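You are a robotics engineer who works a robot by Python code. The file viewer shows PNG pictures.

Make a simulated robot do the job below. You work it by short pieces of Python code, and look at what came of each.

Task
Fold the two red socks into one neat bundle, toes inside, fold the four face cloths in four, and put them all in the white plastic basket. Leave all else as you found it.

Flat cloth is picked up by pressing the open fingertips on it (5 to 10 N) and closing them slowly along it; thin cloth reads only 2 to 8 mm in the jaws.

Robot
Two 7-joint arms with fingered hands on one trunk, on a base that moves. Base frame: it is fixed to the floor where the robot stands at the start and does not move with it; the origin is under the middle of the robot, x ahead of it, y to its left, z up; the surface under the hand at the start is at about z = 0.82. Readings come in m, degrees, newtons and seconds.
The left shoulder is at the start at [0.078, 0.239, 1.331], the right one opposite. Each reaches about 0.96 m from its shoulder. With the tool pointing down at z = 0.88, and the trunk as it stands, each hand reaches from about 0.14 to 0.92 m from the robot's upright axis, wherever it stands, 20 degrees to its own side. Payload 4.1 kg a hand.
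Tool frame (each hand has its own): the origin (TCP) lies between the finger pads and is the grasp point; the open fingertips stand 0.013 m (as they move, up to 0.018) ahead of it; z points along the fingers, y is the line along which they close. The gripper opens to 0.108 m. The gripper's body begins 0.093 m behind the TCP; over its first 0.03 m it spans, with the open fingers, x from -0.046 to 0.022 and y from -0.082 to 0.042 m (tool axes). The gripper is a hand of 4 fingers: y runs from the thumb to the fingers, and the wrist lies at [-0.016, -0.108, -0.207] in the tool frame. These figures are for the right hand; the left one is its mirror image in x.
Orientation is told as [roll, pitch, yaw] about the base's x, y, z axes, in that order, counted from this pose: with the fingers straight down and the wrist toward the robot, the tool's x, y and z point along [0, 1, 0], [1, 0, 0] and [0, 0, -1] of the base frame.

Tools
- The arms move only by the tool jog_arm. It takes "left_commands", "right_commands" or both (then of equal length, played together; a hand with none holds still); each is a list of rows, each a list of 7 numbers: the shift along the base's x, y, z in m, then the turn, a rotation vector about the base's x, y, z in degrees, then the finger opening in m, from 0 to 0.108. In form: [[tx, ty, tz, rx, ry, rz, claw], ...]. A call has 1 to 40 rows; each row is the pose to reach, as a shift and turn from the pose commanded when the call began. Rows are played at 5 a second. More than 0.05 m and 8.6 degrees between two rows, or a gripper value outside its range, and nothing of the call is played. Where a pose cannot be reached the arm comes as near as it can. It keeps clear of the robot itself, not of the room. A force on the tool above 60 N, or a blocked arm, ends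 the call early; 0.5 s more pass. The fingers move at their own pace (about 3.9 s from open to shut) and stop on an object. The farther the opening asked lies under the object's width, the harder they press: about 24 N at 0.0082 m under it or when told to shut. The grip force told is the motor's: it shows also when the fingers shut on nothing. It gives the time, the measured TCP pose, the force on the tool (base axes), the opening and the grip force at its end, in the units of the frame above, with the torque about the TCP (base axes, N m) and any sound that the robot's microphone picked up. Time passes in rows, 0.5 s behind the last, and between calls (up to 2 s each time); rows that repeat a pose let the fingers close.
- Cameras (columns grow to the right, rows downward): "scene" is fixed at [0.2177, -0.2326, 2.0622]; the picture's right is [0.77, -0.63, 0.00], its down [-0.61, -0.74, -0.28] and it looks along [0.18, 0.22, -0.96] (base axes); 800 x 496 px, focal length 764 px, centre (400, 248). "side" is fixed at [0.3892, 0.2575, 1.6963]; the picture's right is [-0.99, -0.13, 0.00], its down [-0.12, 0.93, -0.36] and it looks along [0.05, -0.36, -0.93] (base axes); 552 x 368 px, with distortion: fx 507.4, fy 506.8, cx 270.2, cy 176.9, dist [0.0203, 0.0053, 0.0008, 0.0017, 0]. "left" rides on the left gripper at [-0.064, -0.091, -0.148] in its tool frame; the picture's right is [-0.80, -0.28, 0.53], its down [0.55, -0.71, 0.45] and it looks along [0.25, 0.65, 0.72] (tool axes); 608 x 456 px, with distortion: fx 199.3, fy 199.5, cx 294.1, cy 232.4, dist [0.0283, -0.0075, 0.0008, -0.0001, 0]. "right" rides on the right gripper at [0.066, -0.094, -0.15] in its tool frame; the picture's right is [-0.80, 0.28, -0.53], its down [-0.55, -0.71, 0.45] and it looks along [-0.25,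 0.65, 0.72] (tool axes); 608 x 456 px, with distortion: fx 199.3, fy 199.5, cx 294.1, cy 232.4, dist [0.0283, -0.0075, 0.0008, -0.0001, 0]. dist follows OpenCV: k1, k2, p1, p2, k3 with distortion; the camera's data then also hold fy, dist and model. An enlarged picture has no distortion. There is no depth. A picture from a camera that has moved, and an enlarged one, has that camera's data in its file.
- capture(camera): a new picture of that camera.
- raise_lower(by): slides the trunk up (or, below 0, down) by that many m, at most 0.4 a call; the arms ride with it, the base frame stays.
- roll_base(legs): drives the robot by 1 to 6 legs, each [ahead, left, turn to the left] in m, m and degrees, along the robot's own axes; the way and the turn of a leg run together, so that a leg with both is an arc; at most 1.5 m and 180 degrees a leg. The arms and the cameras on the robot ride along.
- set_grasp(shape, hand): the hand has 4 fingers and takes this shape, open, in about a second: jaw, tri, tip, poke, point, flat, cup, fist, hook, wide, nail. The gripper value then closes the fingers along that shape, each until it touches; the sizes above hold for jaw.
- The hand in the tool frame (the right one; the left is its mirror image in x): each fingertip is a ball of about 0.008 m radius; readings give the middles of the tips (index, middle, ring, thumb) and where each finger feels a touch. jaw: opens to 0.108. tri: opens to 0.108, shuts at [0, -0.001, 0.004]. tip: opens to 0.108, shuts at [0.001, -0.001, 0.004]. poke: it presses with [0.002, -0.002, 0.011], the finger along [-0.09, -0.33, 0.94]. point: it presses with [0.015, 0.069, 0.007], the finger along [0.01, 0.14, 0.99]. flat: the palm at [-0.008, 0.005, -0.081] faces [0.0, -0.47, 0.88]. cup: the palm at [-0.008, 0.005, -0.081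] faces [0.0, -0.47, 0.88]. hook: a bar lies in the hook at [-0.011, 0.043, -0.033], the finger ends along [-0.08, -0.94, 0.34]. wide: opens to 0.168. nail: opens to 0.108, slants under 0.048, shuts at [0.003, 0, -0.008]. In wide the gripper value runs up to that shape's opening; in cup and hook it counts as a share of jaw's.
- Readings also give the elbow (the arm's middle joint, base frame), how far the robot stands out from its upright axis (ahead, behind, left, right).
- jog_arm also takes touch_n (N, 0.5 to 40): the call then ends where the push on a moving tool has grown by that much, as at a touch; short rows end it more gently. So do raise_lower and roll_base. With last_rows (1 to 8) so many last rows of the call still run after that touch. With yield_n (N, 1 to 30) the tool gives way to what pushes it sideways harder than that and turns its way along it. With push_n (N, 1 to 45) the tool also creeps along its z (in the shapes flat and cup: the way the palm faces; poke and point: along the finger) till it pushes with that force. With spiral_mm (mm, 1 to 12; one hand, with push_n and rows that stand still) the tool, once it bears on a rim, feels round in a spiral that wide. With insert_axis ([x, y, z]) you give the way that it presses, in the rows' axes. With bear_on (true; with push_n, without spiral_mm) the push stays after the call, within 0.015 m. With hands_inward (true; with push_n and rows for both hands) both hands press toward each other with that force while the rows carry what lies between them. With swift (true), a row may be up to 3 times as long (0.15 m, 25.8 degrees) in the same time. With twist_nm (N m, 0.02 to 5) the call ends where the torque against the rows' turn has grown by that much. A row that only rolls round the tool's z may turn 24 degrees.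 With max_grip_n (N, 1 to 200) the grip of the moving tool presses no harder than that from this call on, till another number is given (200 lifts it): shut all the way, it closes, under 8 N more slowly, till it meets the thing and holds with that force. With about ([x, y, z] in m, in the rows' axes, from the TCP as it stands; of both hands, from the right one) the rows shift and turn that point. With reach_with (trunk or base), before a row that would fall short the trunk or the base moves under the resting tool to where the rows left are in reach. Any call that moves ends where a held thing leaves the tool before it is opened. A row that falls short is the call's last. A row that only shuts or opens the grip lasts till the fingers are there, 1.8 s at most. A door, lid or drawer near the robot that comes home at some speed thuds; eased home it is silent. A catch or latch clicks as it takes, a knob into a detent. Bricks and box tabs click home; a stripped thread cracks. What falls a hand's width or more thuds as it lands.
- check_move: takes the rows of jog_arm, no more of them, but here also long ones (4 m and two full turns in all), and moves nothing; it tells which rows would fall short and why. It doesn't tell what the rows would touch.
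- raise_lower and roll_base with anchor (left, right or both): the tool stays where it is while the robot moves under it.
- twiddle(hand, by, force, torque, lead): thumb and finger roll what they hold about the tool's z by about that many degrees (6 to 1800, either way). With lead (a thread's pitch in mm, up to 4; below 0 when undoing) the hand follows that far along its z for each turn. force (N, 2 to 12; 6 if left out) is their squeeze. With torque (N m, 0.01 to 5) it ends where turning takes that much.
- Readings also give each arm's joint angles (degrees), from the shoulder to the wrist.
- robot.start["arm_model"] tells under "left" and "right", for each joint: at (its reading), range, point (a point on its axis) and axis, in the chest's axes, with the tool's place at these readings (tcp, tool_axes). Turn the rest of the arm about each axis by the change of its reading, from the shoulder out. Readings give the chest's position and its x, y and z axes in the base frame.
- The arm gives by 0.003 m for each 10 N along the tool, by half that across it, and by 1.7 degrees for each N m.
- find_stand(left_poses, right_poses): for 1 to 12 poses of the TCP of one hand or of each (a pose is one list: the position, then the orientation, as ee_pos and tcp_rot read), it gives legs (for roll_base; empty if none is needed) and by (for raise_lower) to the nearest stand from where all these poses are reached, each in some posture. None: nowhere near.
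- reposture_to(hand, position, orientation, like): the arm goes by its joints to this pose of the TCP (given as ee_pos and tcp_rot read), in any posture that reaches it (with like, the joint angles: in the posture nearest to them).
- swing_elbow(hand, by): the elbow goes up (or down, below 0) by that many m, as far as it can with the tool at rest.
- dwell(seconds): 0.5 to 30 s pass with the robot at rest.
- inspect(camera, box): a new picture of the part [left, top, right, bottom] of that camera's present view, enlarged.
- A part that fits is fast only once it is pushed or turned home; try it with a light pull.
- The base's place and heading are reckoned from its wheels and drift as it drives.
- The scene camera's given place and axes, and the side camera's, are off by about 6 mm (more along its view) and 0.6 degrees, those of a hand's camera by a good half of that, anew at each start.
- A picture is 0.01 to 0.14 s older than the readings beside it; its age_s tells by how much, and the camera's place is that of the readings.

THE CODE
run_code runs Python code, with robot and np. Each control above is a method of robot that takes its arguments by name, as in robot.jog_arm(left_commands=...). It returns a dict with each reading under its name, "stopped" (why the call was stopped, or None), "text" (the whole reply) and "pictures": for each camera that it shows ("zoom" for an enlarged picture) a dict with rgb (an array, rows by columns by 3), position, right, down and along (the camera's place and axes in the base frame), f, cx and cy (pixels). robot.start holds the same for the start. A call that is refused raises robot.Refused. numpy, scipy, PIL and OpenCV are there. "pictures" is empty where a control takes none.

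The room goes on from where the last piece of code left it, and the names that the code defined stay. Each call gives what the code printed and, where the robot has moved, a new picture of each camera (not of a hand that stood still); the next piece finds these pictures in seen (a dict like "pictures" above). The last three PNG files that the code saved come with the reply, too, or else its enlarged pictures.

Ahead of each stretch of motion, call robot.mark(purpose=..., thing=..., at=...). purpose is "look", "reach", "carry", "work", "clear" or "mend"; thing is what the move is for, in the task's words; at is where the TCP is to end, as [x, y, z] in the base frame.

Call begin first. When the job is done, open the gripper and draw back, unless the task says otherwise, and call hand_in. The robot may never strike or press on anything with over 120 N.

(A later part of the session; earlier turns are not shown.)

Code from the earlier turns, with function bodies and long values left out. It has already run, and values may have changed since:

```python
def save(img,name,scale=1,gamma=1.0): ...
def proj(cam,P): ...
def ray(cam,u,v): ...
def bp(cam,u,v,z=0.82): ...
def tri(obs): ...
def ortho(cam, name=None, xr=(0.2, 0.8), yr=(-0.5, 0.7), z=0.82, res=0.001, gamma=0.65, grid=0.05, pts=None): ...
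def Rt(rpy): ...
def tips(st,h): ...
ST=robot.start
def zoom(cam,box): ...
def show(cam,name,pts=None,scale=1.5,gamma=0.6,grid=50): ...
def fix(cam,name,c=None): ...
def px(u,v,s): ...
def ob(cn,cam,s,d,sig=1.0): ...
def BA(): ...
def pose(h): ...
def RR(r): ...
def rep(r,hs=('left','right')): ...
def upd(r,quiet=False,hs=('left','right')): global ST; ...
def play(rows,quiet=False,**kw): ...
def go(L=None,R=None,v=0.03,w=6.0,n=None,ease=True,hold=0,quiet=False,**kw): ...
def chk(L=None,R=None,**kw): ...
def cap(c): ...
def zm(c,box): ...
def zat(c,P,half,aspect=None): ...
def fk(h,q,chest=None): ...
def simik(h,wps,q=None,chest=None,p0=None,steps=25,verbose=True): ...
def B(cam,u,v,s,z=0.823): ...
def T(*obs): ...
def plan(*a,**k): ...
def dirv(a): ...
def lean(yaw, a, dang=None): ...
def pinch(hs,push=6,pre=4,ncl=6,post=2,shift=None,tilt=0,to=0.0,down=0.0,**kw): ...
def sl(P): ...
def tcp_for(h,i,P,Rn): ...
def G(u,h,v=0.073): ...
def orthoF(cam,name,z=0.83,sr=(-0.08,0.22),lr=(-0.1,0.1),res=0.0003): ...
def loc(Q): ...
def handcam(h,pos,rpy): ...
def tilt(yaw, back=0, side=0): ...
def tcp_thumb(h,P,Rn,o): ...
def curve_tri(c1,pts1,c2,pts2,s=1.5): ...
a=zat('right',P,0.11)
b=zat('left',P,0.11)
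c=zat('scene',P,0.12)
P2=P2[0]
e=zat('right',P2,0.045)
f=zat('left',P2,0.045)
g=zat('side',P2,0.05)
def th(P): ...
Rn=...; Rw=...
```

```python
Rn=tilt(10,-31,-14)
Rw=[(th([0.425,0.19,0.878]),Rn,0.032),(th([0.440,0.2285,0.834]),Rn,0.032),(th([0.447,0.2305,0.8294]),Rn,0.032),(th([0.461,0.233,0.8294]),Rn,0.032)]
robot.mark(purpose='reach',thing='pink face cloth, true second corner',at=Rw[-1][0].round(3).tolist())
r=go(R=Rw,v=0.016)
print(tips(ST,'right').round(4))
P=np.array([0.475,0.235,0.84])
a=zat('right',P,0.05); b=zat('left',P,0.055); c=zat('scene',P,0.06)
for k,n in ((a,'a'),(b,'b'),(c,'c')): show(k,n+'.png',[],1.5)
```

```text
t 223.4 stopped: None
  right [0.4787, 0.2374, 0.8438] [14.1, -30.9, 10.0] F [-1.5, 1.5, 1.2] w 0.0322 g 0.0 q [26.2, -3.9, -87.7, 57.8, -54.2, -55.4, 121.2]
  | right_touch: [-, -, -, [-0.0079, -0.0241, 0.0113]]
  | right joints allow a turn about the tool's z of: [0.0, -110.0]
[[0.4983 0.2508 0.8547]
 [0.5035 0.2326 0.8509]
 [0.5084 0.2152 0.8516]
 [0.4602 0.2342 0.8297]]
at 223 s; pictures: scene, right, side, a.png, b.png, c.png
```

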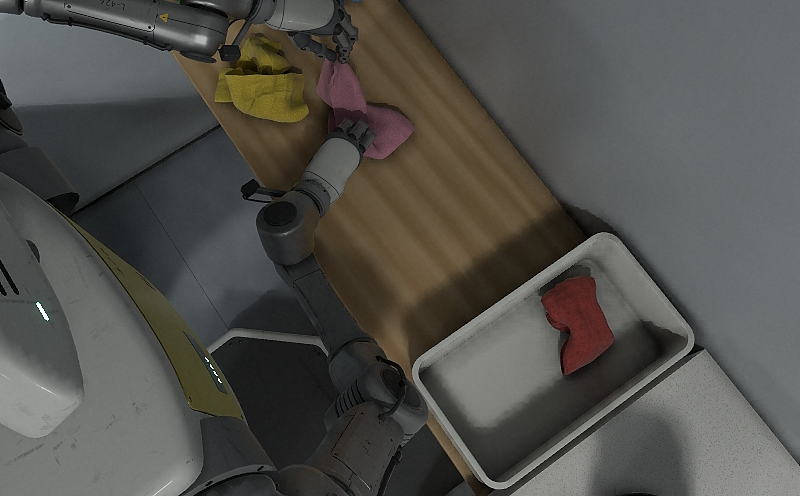

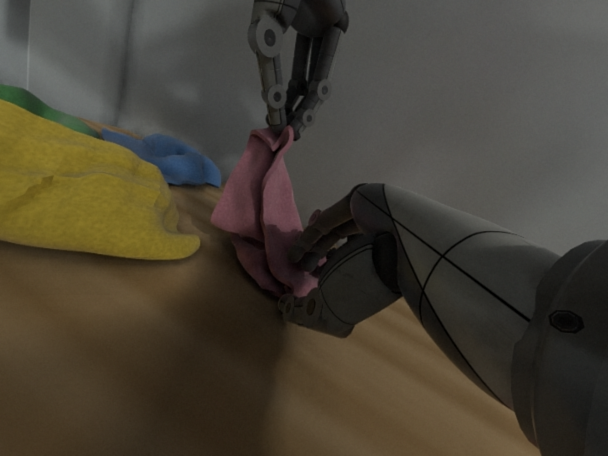

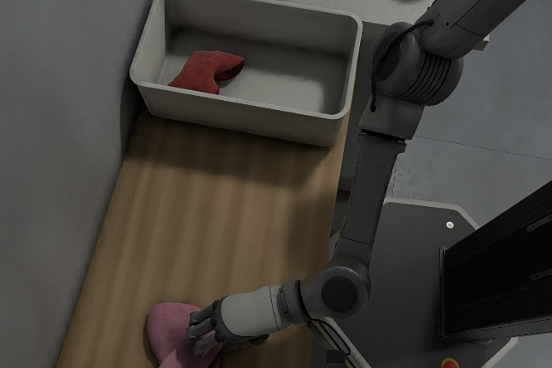

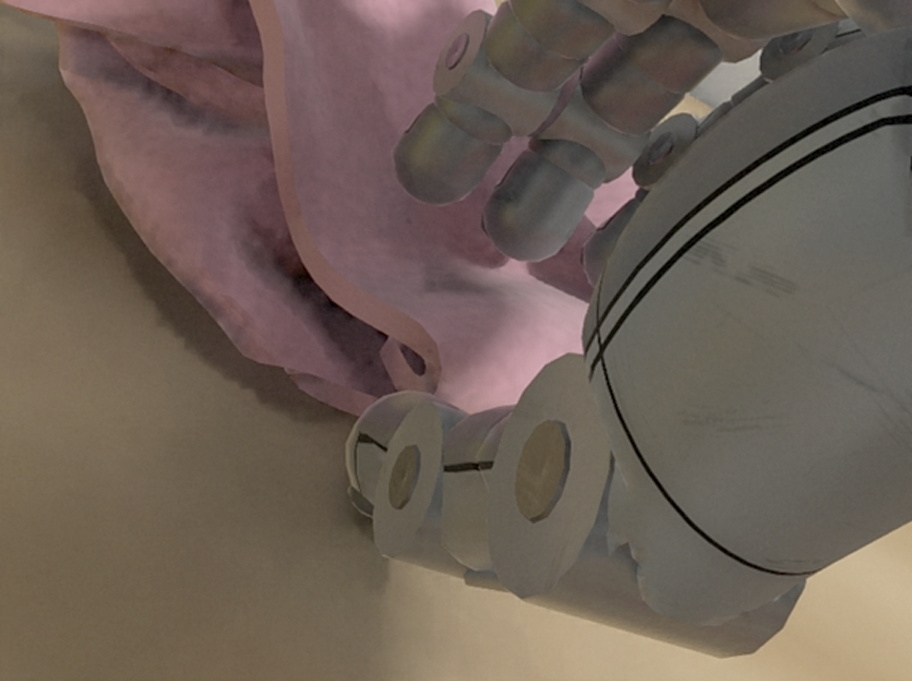

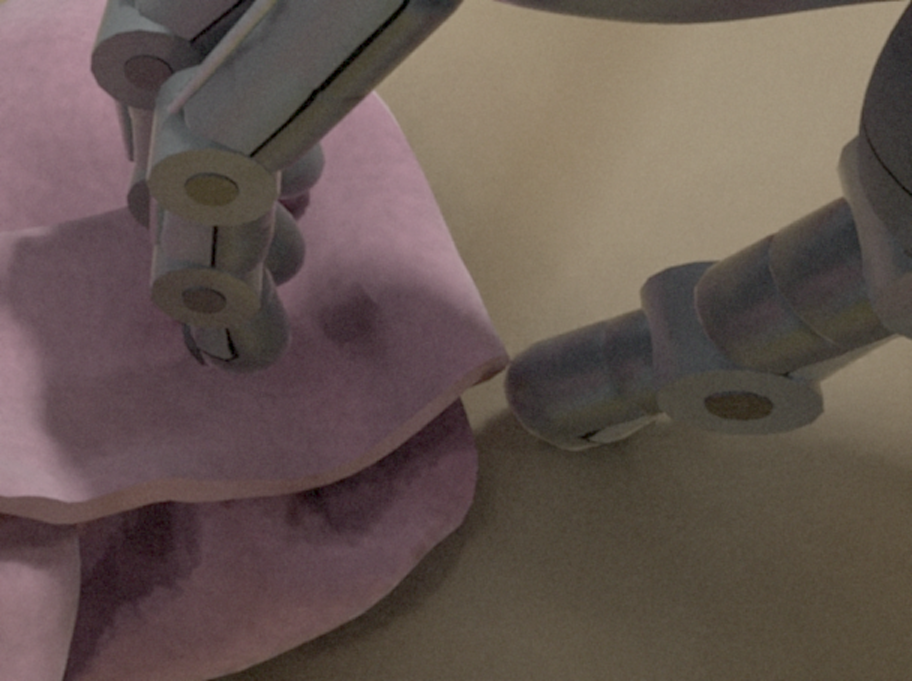

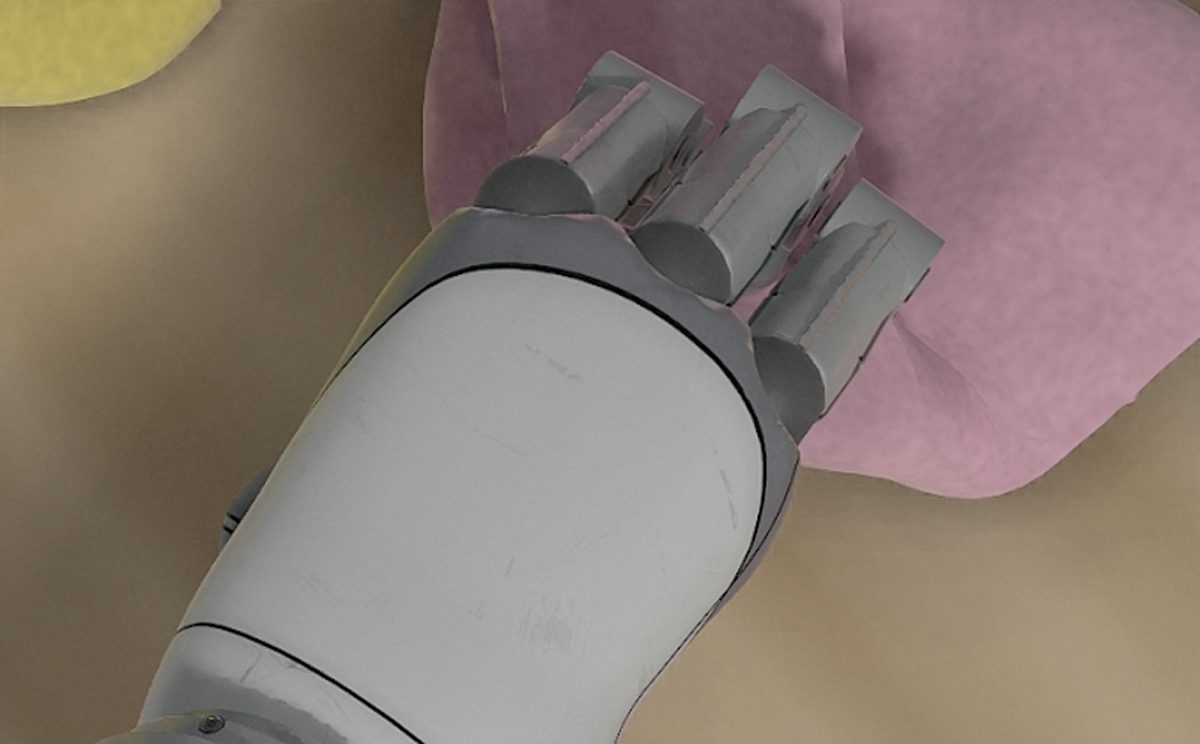

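```python
rows=np.zeros((9,7)); s=np.r_[np.linspace(0,1,7)[1:],1,1,1]
rows[:,6]=0.032*(1-s); rows[:,:3]=np.outer(s,[-0.001,-0.001,-0.0045])
robot.mark(purpose='reach',thing='pink face cloth, true second corner',at=[0.478,0.236,0.839])
r=play({'right':rows})
print(tips(ST,'right').round(4))
P=np.array([0.478,0.236,0.84])
a=zat('right',P,0.05); b=zat('left',P,0.055)
for k,n in ((a,'a'),(b,'b')): show(k,n+'.png',[],1.5)
```

```text
t 226.5 stopped: None
  right [0.4787, 0.2364, 0.8396] [14.1, -31.0, 10.0] F [-2.0, 1.7, 0.3] w 0.0109 g 10.7 q [29.2, -3.6, -92.6, 57.4, -50.5, -57.8, 124.5]
  | left_mean force: [0.28, -0.11, 1.14]
  | right_mean force: [-1.92, 1.63, 0.14]
  | right joints allow a turn about the tool's z of: [10.0, -110.0]
[[0.4866 0.2466 0.844 ]
 [0.4941 0.2302 0.8412]
 [0.4949 0.2132 0.8391]
 [0.4714 0.2364 0.8354]]
at 227 s; pictures: scene, right, side, a.png, b.png
```

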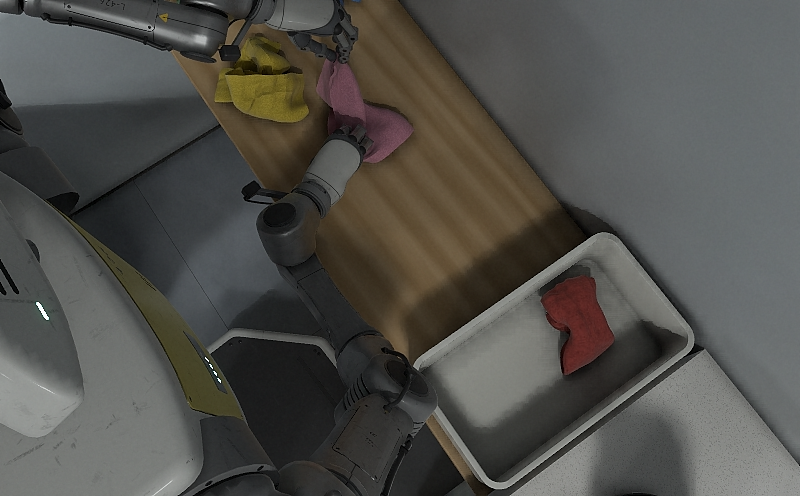

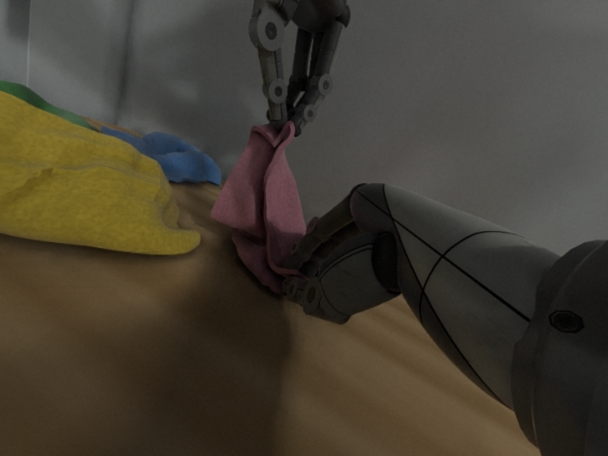

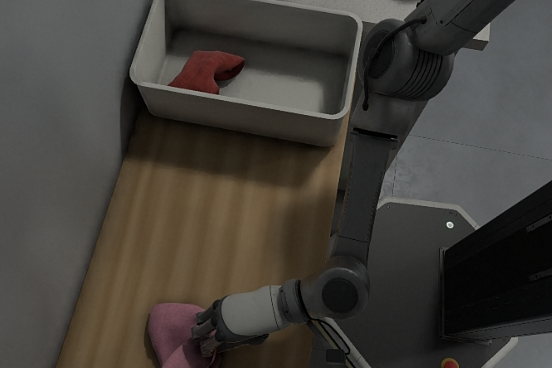

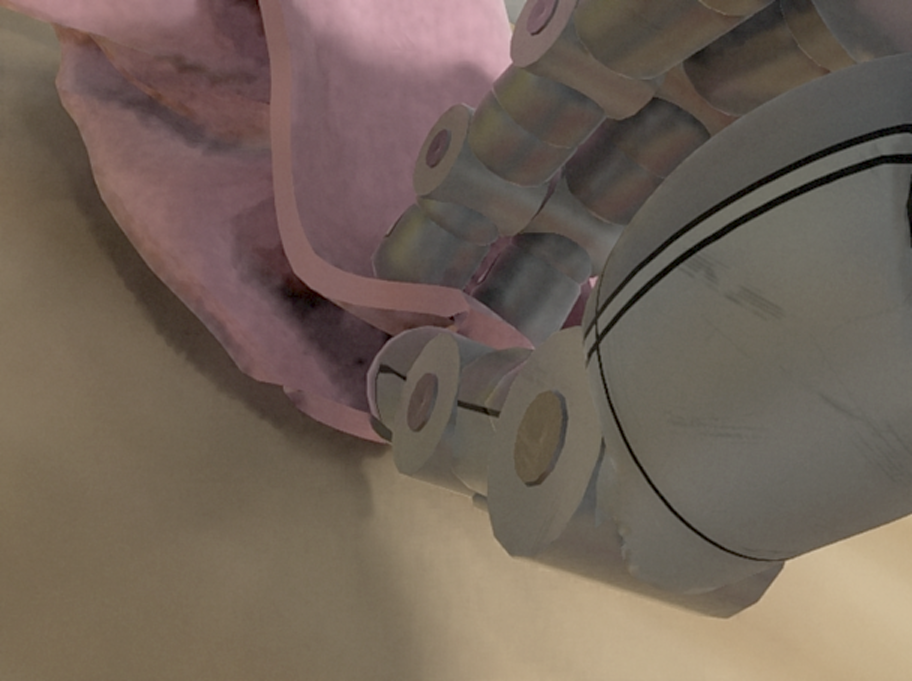

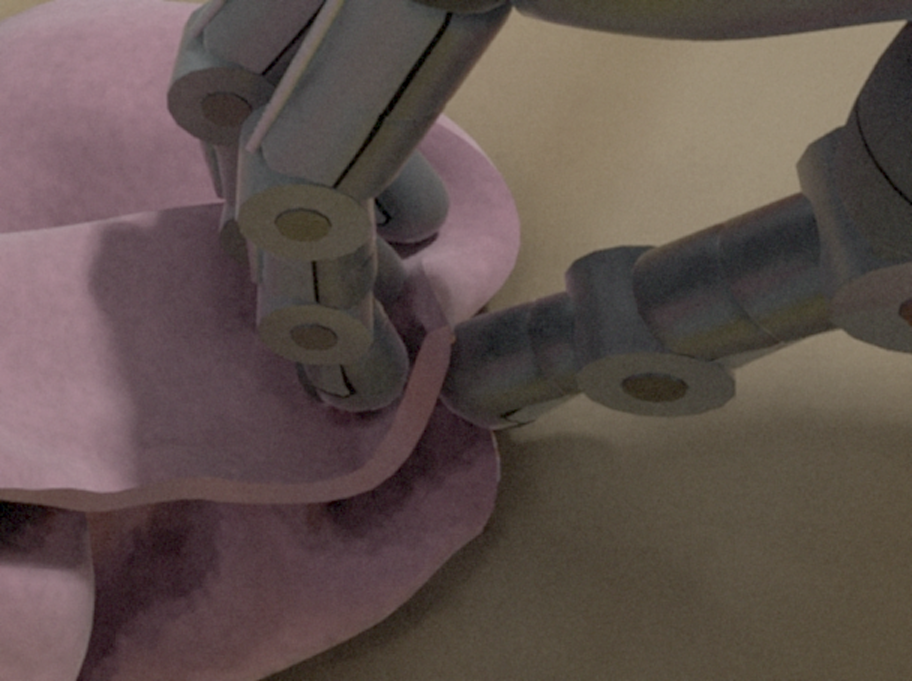

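```python
Lw=[([0.533,0.317,0.985],lean(-37,-13),0),([0.52,0.272,1.06],lean(-48,-11),0),([0.506,0.215,1.115],lean(-55,-10),0)]
Rw=[([0.478,0.218,0.895],tilt(16,-27,-11),0),([0.485,0.112,1.03],tilt(38,-15,-3),0),([0.494,0.03,1.115],tilt(48,-10,0),0)]
chk(L=Lw,R=Rw,v=0.024)
q=simik('right',[(w[0],w[1]) for w in Rw]); print(ST['right_elbow'])
```

```text
17 rows
every row is in reach
left fingertips at the last pose, as now bent (base frame): [[0.505, 0.2, 1.113], [0.519, 0.213, 1.114], [0.531, 0.227, 1.116], [0.501, 0.219, 1.113]]
right fingertips at the last pose, as now bent (base frame): [[0.496, 0.044, 1.114], [0.511, 0.033, 1.113], [0.52, 0.019, 1.117], [0.488, 0.025, 1.113]]
right [0.478 0.218 0.895] err 0.000 q [ 32.   4. -89.  77. -38. -60. 106.] elbow [ 0.273 -0.213  1.086] wrist [0.313 0.113 1.024]
right [0.485 0.112 1.03 ] err 0.000 q [ 49.  28. -87. 117.  -1. -64.  78.] elbow [ 0.376 -0.344  1.197] wrist [ 0.377 -0.006  1.201]
right [0.494 0.03  1.115] err 0.000 q [ 61.  45. -85. 132.  19. -59.  68.] elbow [ 0.399 -0.426  1.312] wrist [ 0.411 -0.087  1.3  ]
[0.248, -0.17, 1.078]
at 227 s; pictures: scene, side
```

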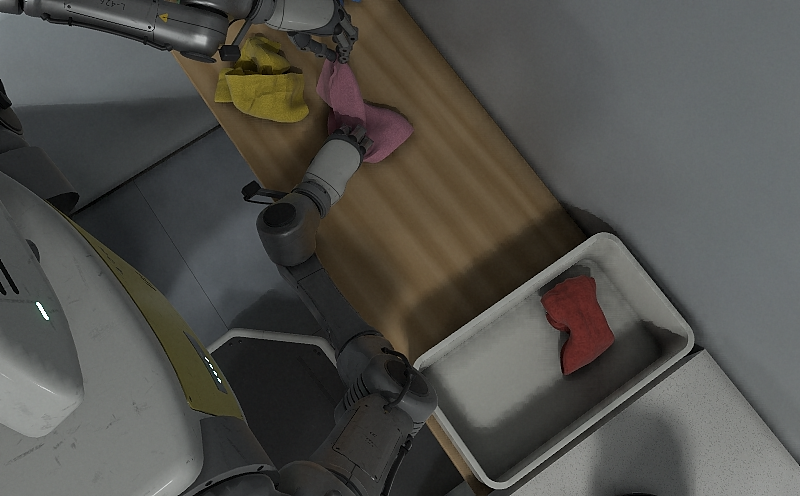

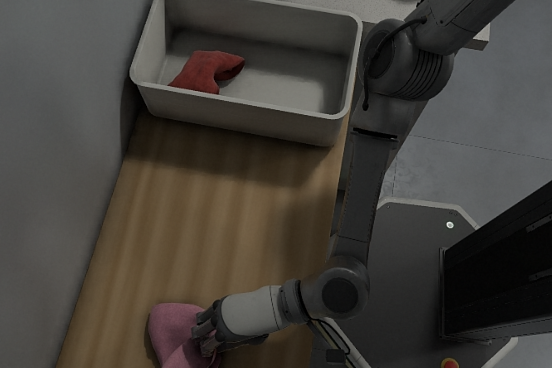

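```python
robot.mark(purpose='work',thing='pink face cloth: lift and spread by two corners',at=[0.5,0.12,1.115])
r=go(L=Lw,R=Rw,v=0.022)
P=np.array([0.5,0.12,0.98])
a=zat('left',P,0.2); b=zat('right',P,0.2); c=zat('side',P,0.16)
for k,n in ((a,'a'),(b,'b'),(c,'c')): show(k,n+'.png',[],1.5)
```

```text
t 230.6 stopped: None
  left [0.5053, 0.2128, 1.1152] [-0.2, -10.3, -55.1] F [-0.7, -5.5, 1.5] w 0.0028 g 23.9 q [33.6, 78.4, -55.4, 136.0, 54.6, -33.3, 18.1]
  right [0.4934, 0.0316, 1.1161] [0.5, -10.2, 48.1] F [-1.7, 6.8, -2.2] w 0.0018 g 23.6 q [61.9, 44.9, -86.0, 132.7, 17.9, -58.7, 69.4]
  | left joints allow a turn about the tool's z of: [210.0, -90.0]
  | right joints allow a turn about the tool's z of: [60.0, -170.0]
at 233 s; pictures: scene, right, left, side, a.png, b.png, c.png
```

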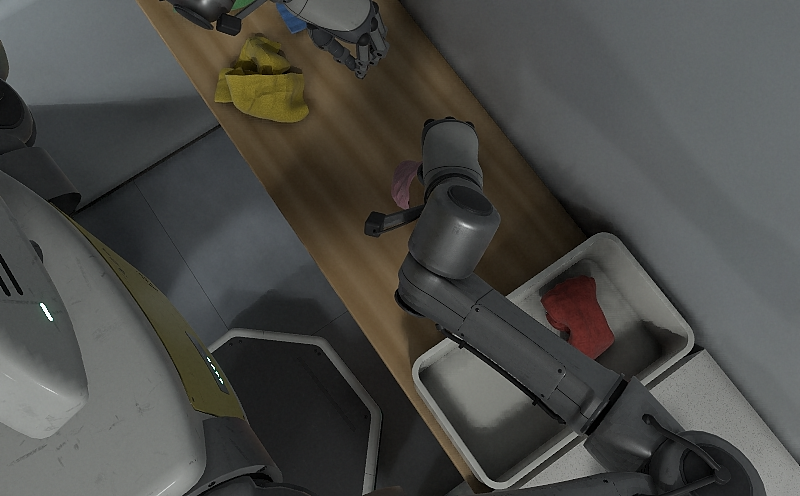

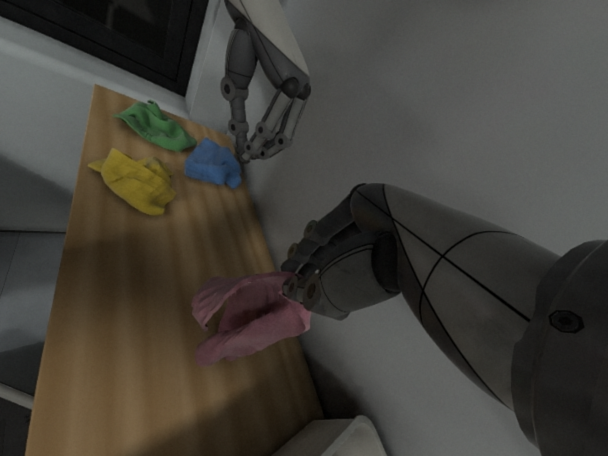

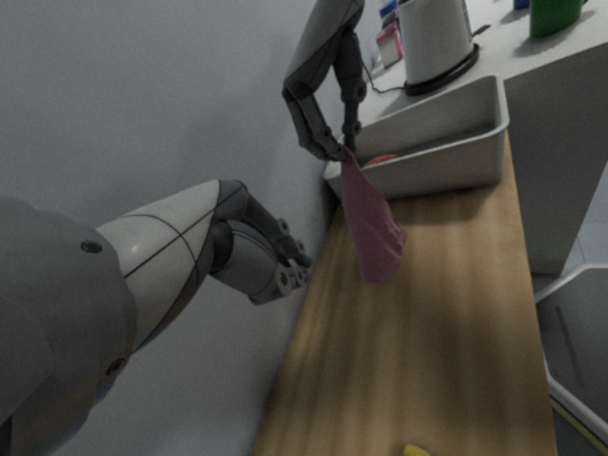

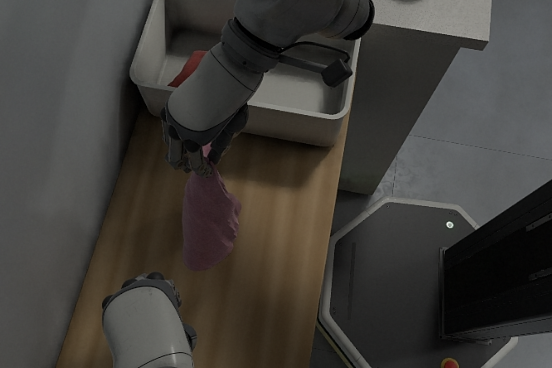

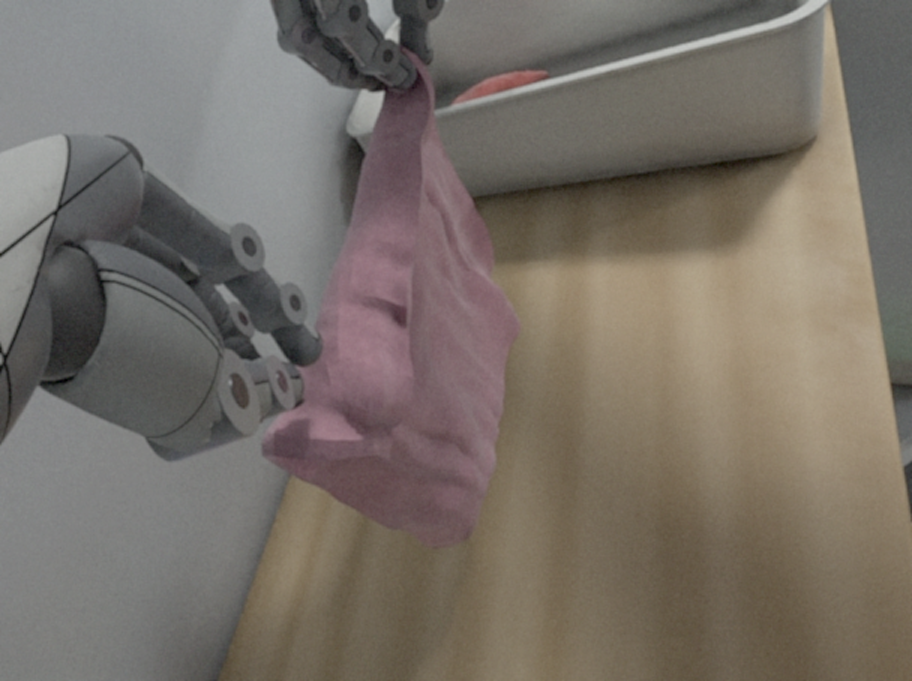

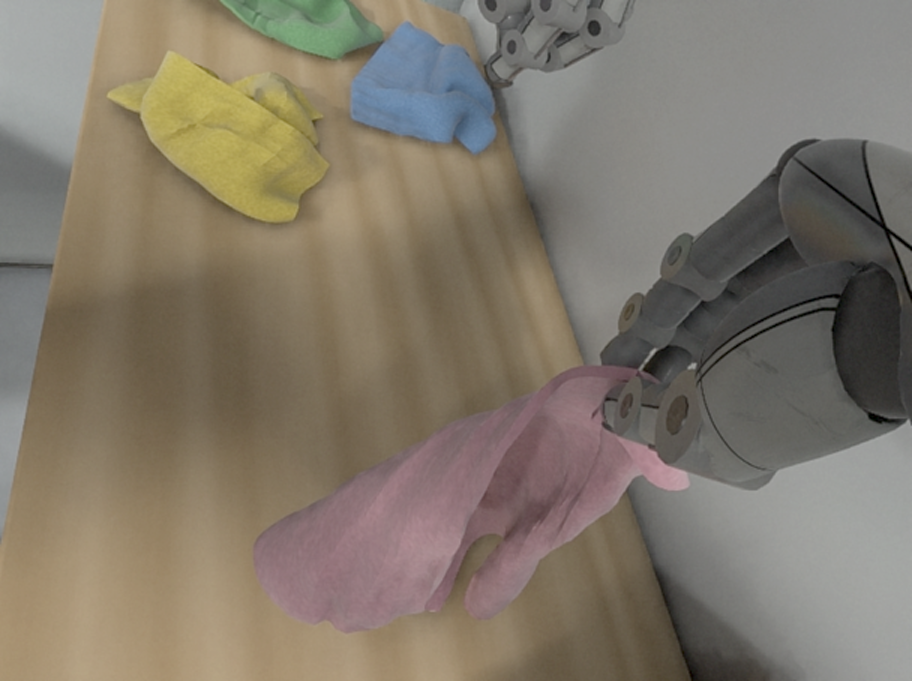

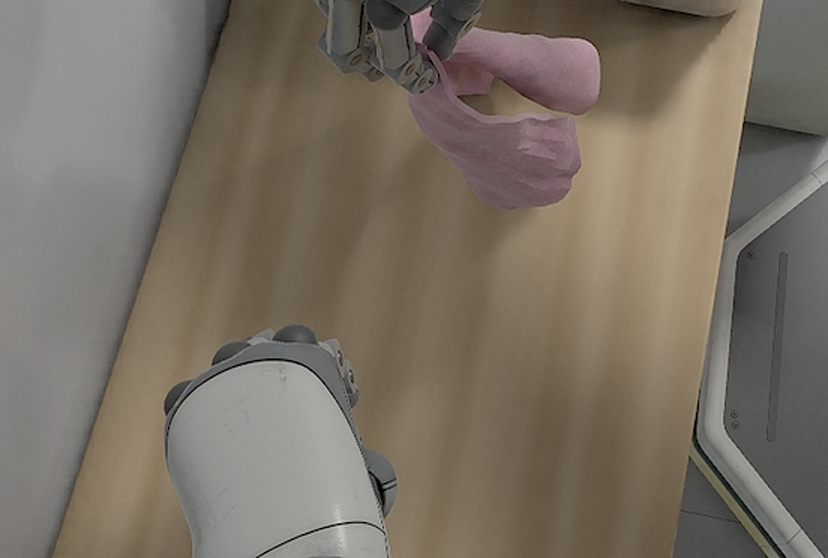

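```python
P=np.array([0.48,0.03,0.95])
a=zat('left',P,0.17); b=zat('right',P,0.13); c=zat('side',P,0.11); s=zat('scene',P,0.12)
for k,n in ((a,'a'),(b,'b'),(c,'c')): show(k,n+'.png',[],1.5)
```

```text
at 238 s; pictures: a.png, b.png, c.png
```

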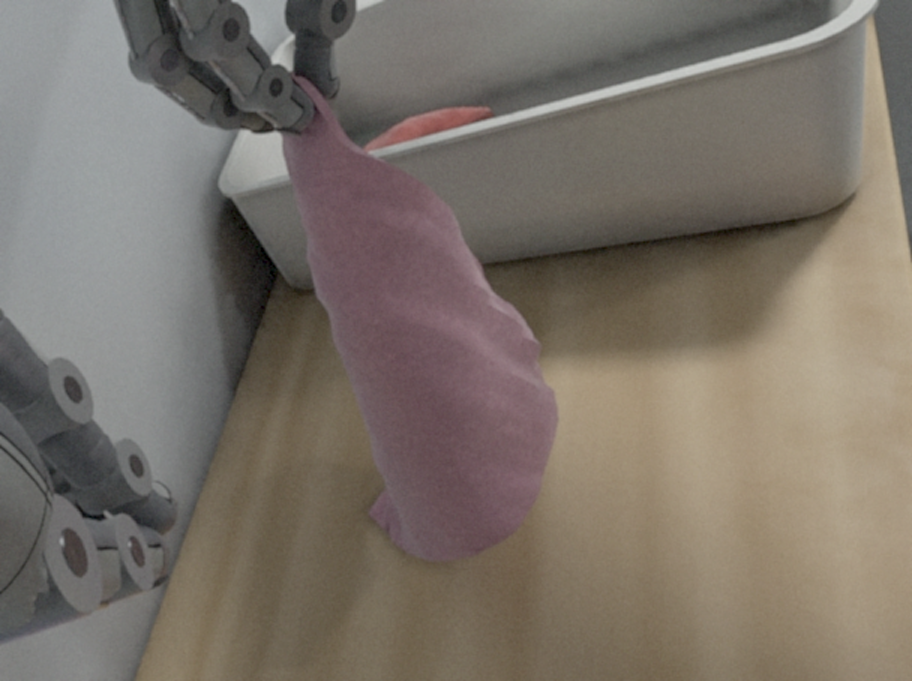

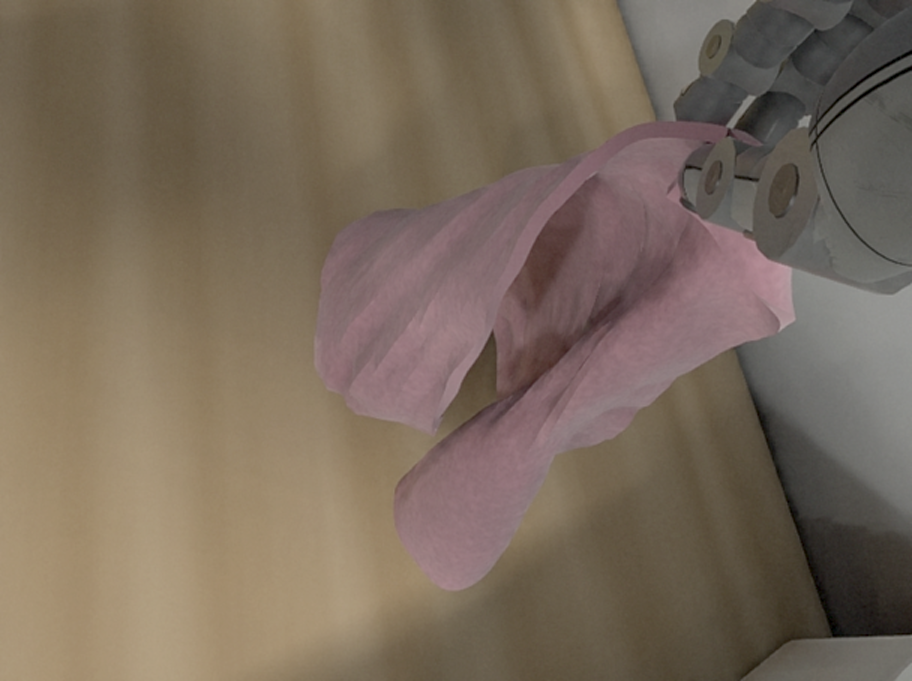

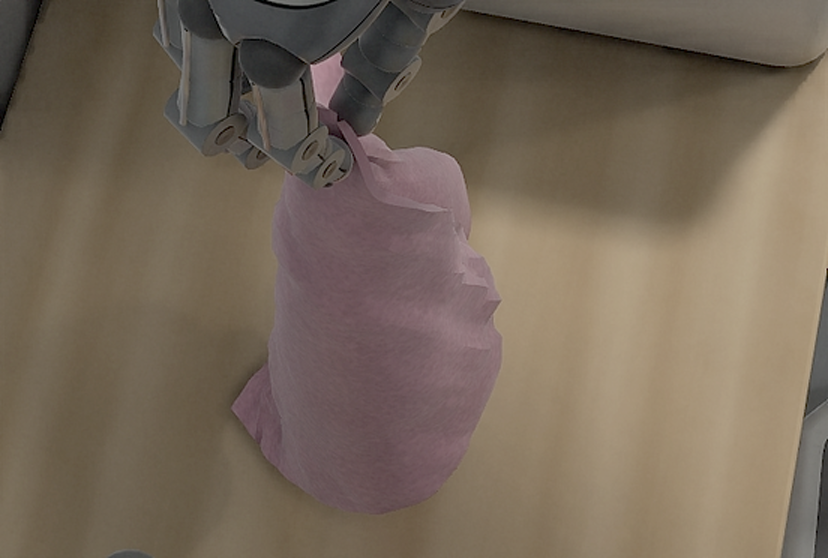

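```python
show(s,'a.png',[],1.2)
print('P3',T((a,369,513,1.5),(c,232,407,1.5)))
for q in [(465,238),(500,300),(447,210),(480,260)]: print(q,T((b,435,432,1.5),(c,*q,1.5)))
for q in [(538,342),(556,400),(490,285)]: print(q,T((b,435,432,1.5),(a,*q,1.5)))
print(T((b,450,588,1.5),(c,455,158,1.5)))
e=zat('right',np.array([0.47,0.01,0.92]),0.07); show(e,'b.png',[],1.6,gamma=0.55)
```

```text
P3 (array([0.5667, 0.0629, 0.8294]), np.float64(0.0))
(465, 238) (array([0.4653, 0.0071, 0.9484]), np.float64(7.0))
(500, 300) (array([0.4599, 0.0161, 0.9297]), np.float64(31.7))
(447, 210) (array([0.4677, 0.0035, 0.9587]), np.float64(5.7))
(480, 260) (array([0.4628, 0.0102, 0.9423]), np.float64(16.9))
(538, 342) (array([0.4652, 0.0078, 0.9213]), np.float64(23.1))
(556, 400) (array([0.4721, 0.0115, 0.8785]), np.float64(33.3))
(490, 285) (array([0.4654, 0.0048, 0.9602]), np.float64(1.7))
(array([ 0.4775, -0.0432,  0.9002]), np.float64(1.7))
at 239 s; pictures: a.png, b.png
```

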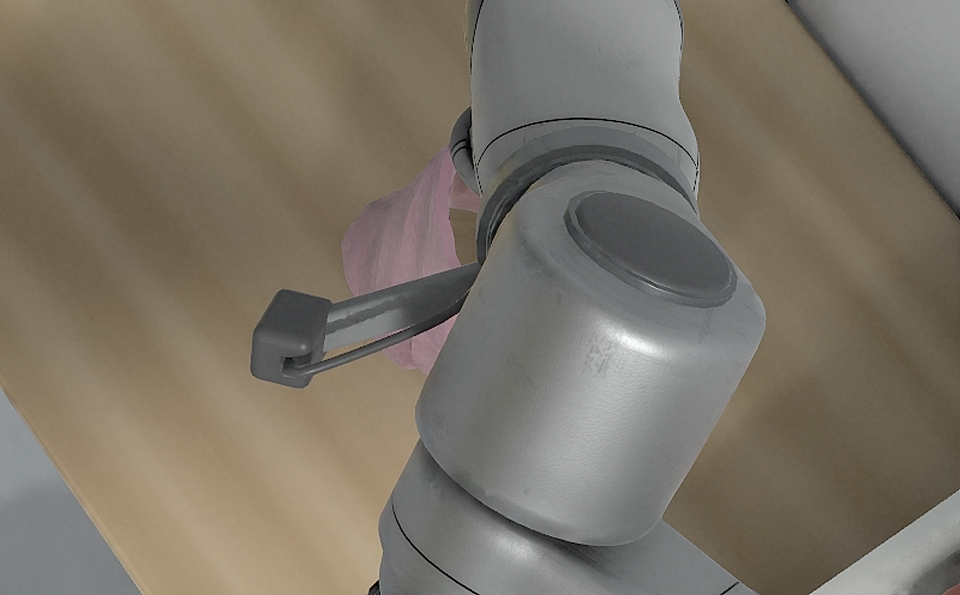

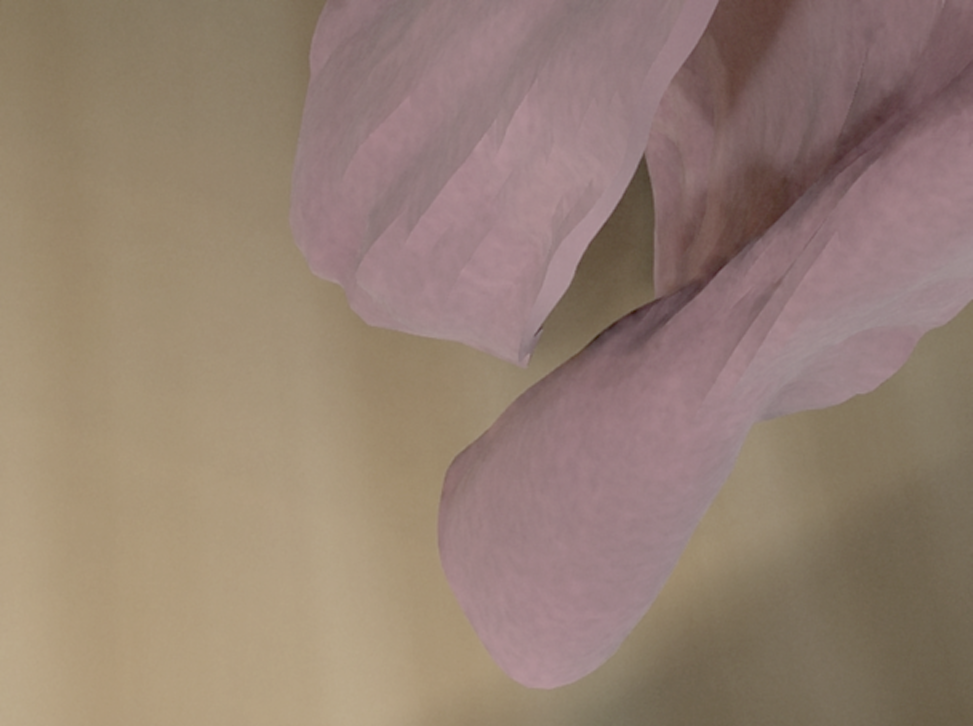

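```python
Rw=[([0.505,0.010,1.06],tilt(50,-10,0),0),([0.528,-0.032,1.005],tilt(52,-11,0),0),([0.552,-0.078,0.968],tilt(55,-12,0),0)]
Lw=[([0.48,0.20,1.06],lean(-45,-12),0.032),([0.44,0.17,0.99],tilt(-28,-18,4),0.032),([0.415,0.125,0.935],tilt(-15,-24,8),0.032)]
chk(L=Lw,R=Rw,v=0.018)
q=simik('right',[(w[0],w[1]) for w in Rw]); q=simik('left',[(w[0],w[1]) for w in Lw]+[([0.48,0.0,0.84],tilt(-10,-30,12))])
```

```text
14 rows
every row is in reach
left fingertips at the last pose, as now bent (base frame): [[0.416, 0.117, 0.934], [0.423, 0.135, 0.933], [0.428, 0.152, 0.934], [0.409, 0.128, 0.929]]
right fingertips at the last pose, as now bent (base frame): [[0.551, -0.067, 0.964], [0.567, -0.075, 0.963], [0.576, -0.093, 0.967], [0.548, -0.085, 0.962]]
right [0.505 0.01  1.06 ] err 0.000 q [ 57.  46. -88. 126.  13. -50.  65.] elbow [ 0.381 -0.443  1.288] wrist [ 0.426 -0.11   1.245]
right [ 0.528 -0.032  1.005] err 0.000 q [ 51.  50. -89. 118.  10. -36.  61.] elbow [ 0.351 -0.47   1.272] wrist [ 0.451 -0.157  1.187]
right [ 0.552 -0.078  0.968] err 0.000 q [ 49.  53. -89. 109.   9. -22.  57.] elbow [ 0.334 -0.489  1.273] wrist [ 0.48  -0.209  1.148]
left [0.48 0.2  1.06] err 0.000 q [ 17.  68. -50. 136.  28. -40.  33.] elbow [0.172 0.581 1.266] wrist [0.386 0.317 1.24 ]
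left [0.44 0.17 0.99] err 0.000 q [ -5.  48. -44. 132.  -1. -43.  42.] elbow [0.064 0.509 1.14 ] wrist [0.307 0.275 1.152]
left [0.415 0.125 0.935] err 0.000 q [-19.  26. -41. 121. -24. -34.  45.] elbow [-0.036  0.388  1.076] wrist [0.251 0.215 1.076]
left [0.48 0.   0.84] err 0.000 q [-17.  -7. -28.  86. -43.  -8.  42.] elbow [-0.011  0.179  1.044] wrist [0.3   0.092 0.958]
at 239 s; pictures: scene, side
```

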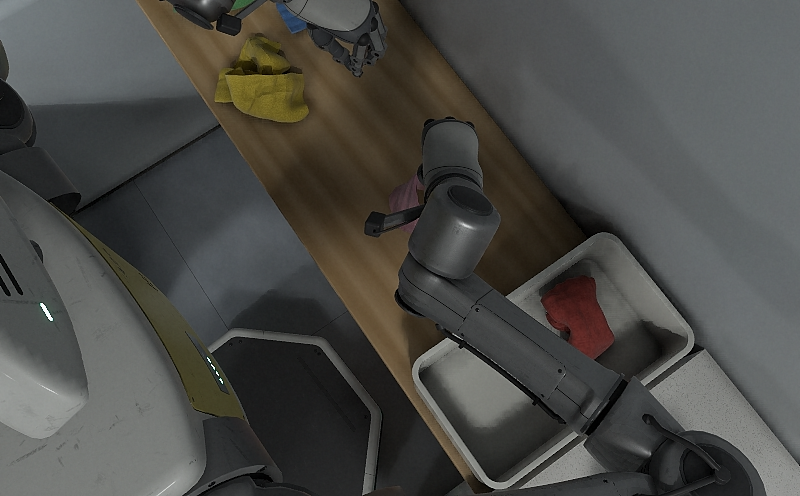

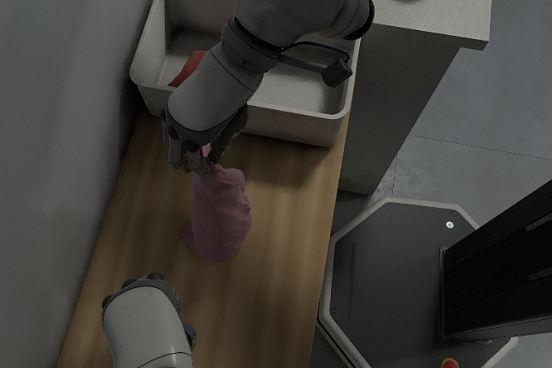

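```python
robot.mark(purpose='mend',thing='pink face cloth: take the slipped corner again',at=[0.48,0.0,0.84])
rows=plan(Lw,Rw,0.018,6.0,None,True,0); rows['left'][:,6]=0.032
r=play(rows)
P=np.array([0.49,0.01,0.85])
a=zat('left',P,0.1); b=zat('right',P,0.1); c=zat('scene',P,0.11); d=zat('side',P,0.1)
for k,n in ((a,'a'),(b,'b'),(c,'c')): show(k,n+'.png',[],1.5)
```

```text
t 242.8 stopped: None
  left [0.416, 0.1272, 0.9351] [-7.5, -23.7, -15.3] F [-1.4, 0.6, 1.5] w 0.0325 g 0.1 q [-18.3, 27.7, -41.1, 121.5, -24.3, -34.1, 45.8]
  right [0.5523, -0.0799, 0.9671] [-0.3, -11.8, 54.8] F [-1.4, 0.2, -0.7] w 0.0003 g 10.4 q [48.1, 52.9, -88.5, 110.0, 9.7, -23.3, 56.0]
  | left joints allow a turn about the tool's z of: [250.0, -40.0]
  | right joints allow a turn about the tool's z of: [120.0, -300.0]
at 243 s; pictures: scene, right, left, side, a.png, b.png, c.png
```

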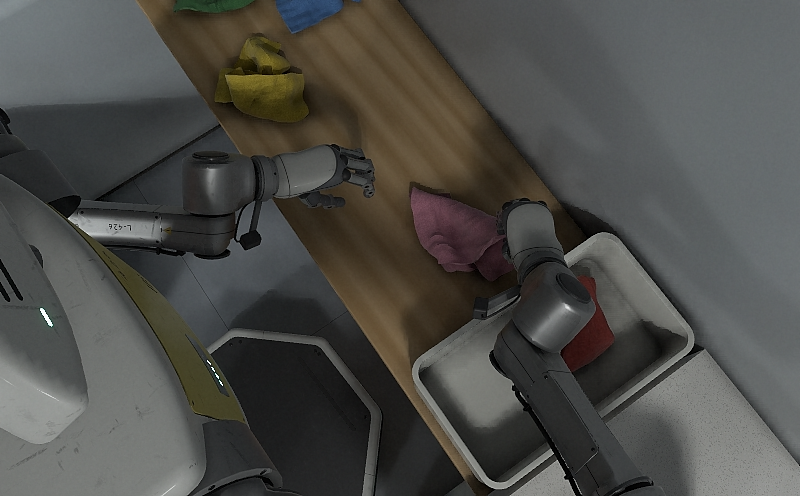

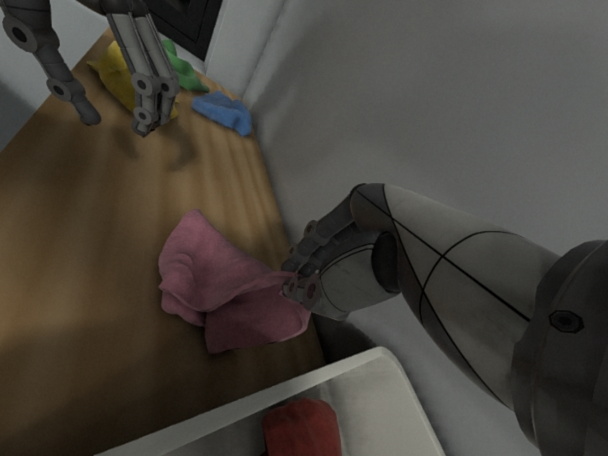

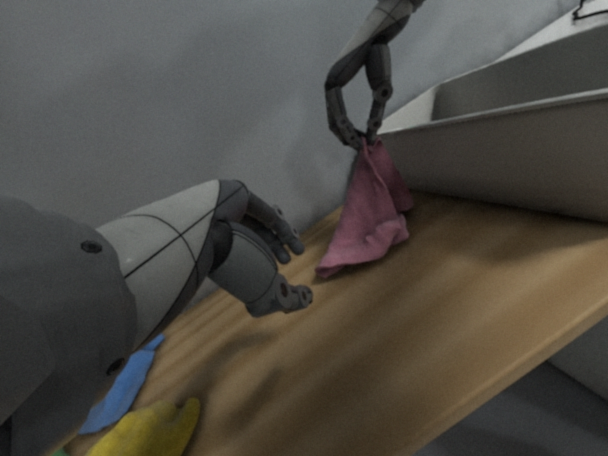

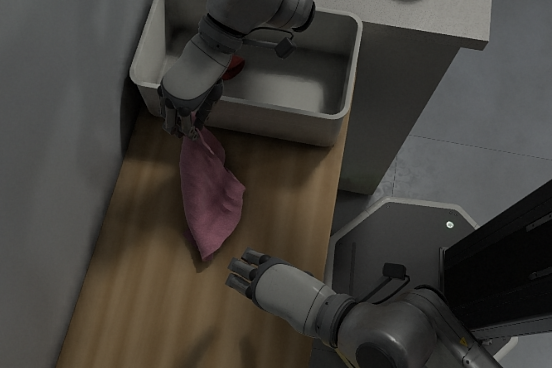

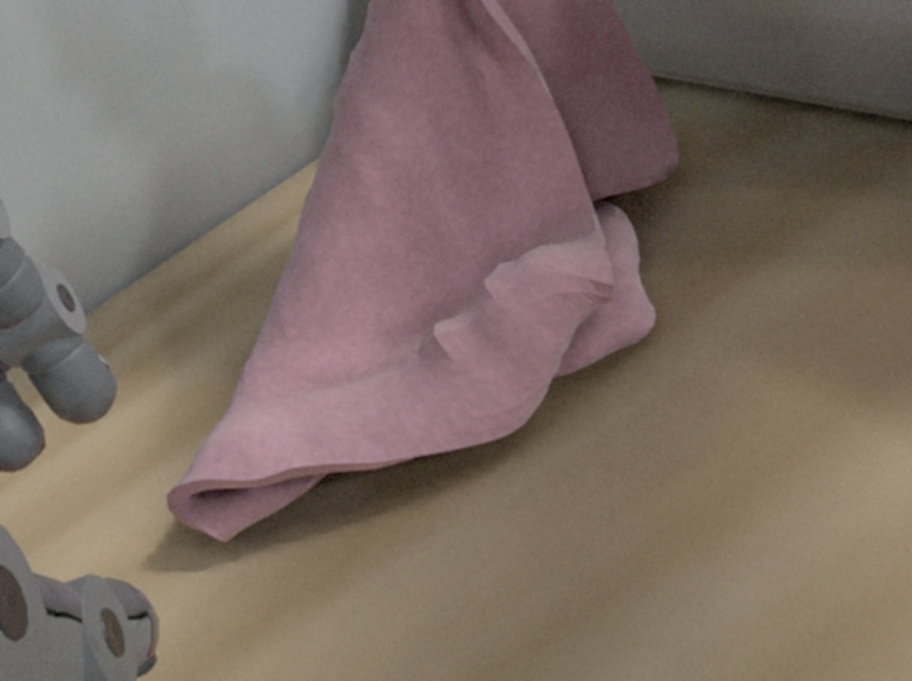

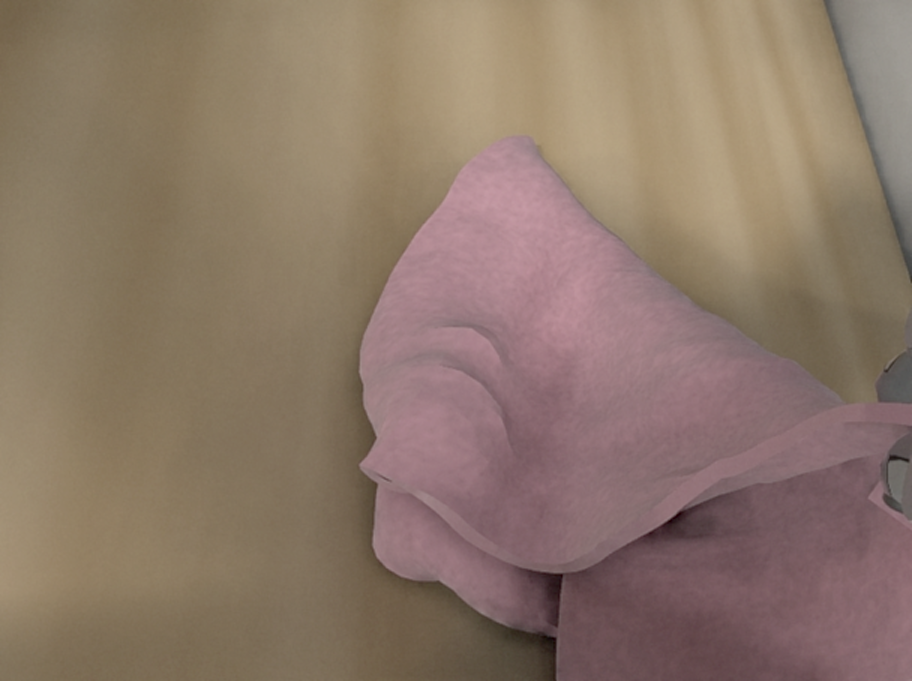

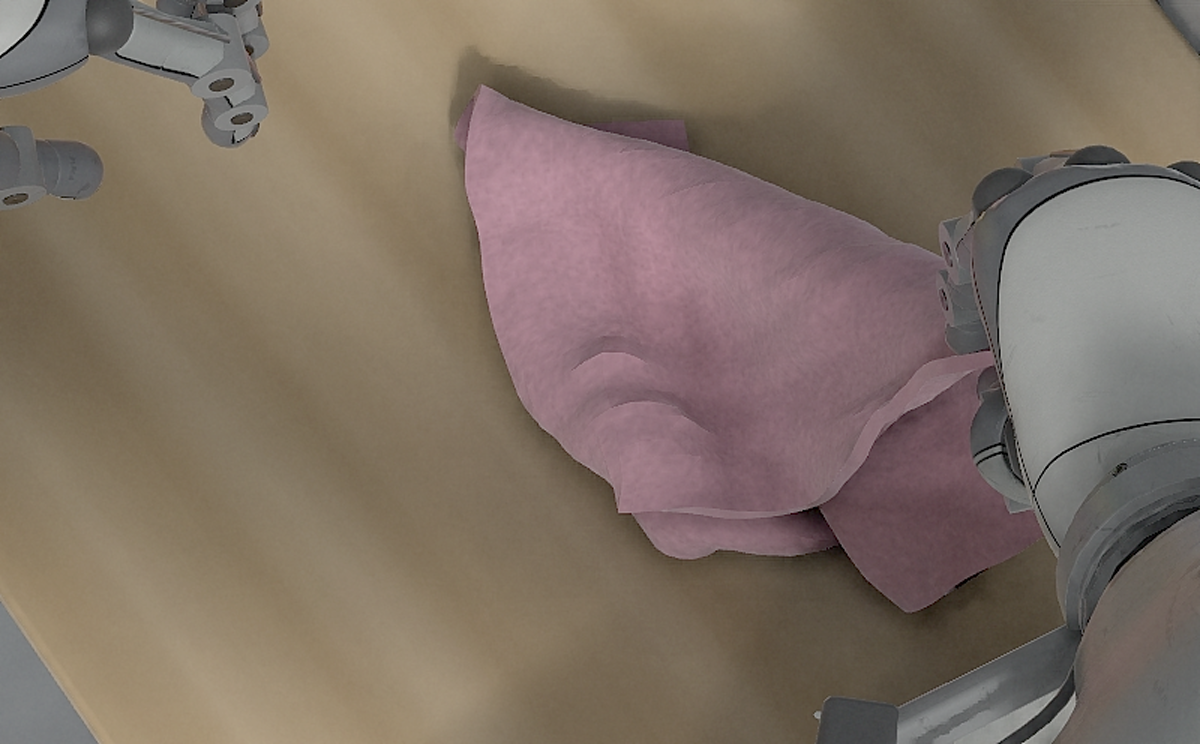

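```python
P4=T((a,611,291,1.5),(b,362,467,1.5),(c,618,510,1.5)); print(P4); P4=P4[0]
print('hump',T((a,520,255,1.5),(b,470,375,1.5),(c,665,403,1.5)), T((a,440,323,1.5),(b,460,328,1.5),(c,615,353,1.5)))
print('edge to P3'); E=curve_tri(c,[(612,478),(570,452),(520,400),(495,330)],a,[(611,291),(580,325),(555,380),(520,430),(420,457),(300,470)])
print('edge to P2'); E=curve_tri(c,[(660,512),(720,516),(800,512),(850,465)],a,[(611,291),(610,260),(597,220),(575,150),(540,70),(490,0)])
print('under',T((a,652,325,1.5),(b,385,565,1.5),(c,685,558,1.5)))
print(ST['right_fingertips'])
e=zat('left',P4,0.04); f=zat('right',pose('right')[0],0.04); show(e,'a.png',[P4],1.5); show(f,'b.png',[],1.5)
g=zat('left',pose('right')[0],0.05); show(g,'c.png',[],1.5)
```

```text
(array([ 0.4685, -0.0261,  0.8493]), np.float64(3.1))
hump (array([ 0.4908, -0.013 ,  0.8661]), np.float64(12.6)) (array([0.4937, 0.0109, 0.8564]), np.float64(5.3))
edge to P3
(612, 478) [ 0.473 -0.016  0.843] 0.1
(570, 452) [ 0.47  -0.001  0.835] 0.0
(520, 400) [0.469 0.022 0.833] 0.4
(495, 330) [0.476 0.042 0.838] 0.0
edge to P2
(660, 512) [ 0.478 -0.033  0.841] 0.7
(720, 516) [ 0.491 -0.045  0.84 ] 0.0
(800, 512) [ 0.51  -0.059  0.841] 0.0
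(850, 465) [ 0.519 -0.064  0.889] 0.0
under (array([ 0.4799, -0.0433,  0.8192]), np.float64(3.2))
[[0.0086, 0.0089, 0.0055], [-0.0084, 0.0111, 0.0063], [-0.0271, 0.0017, 0.0003], [0.0012, -0.0077, 0.0026]]
at 243 s; pictures: a.png, b.png, c.png
```

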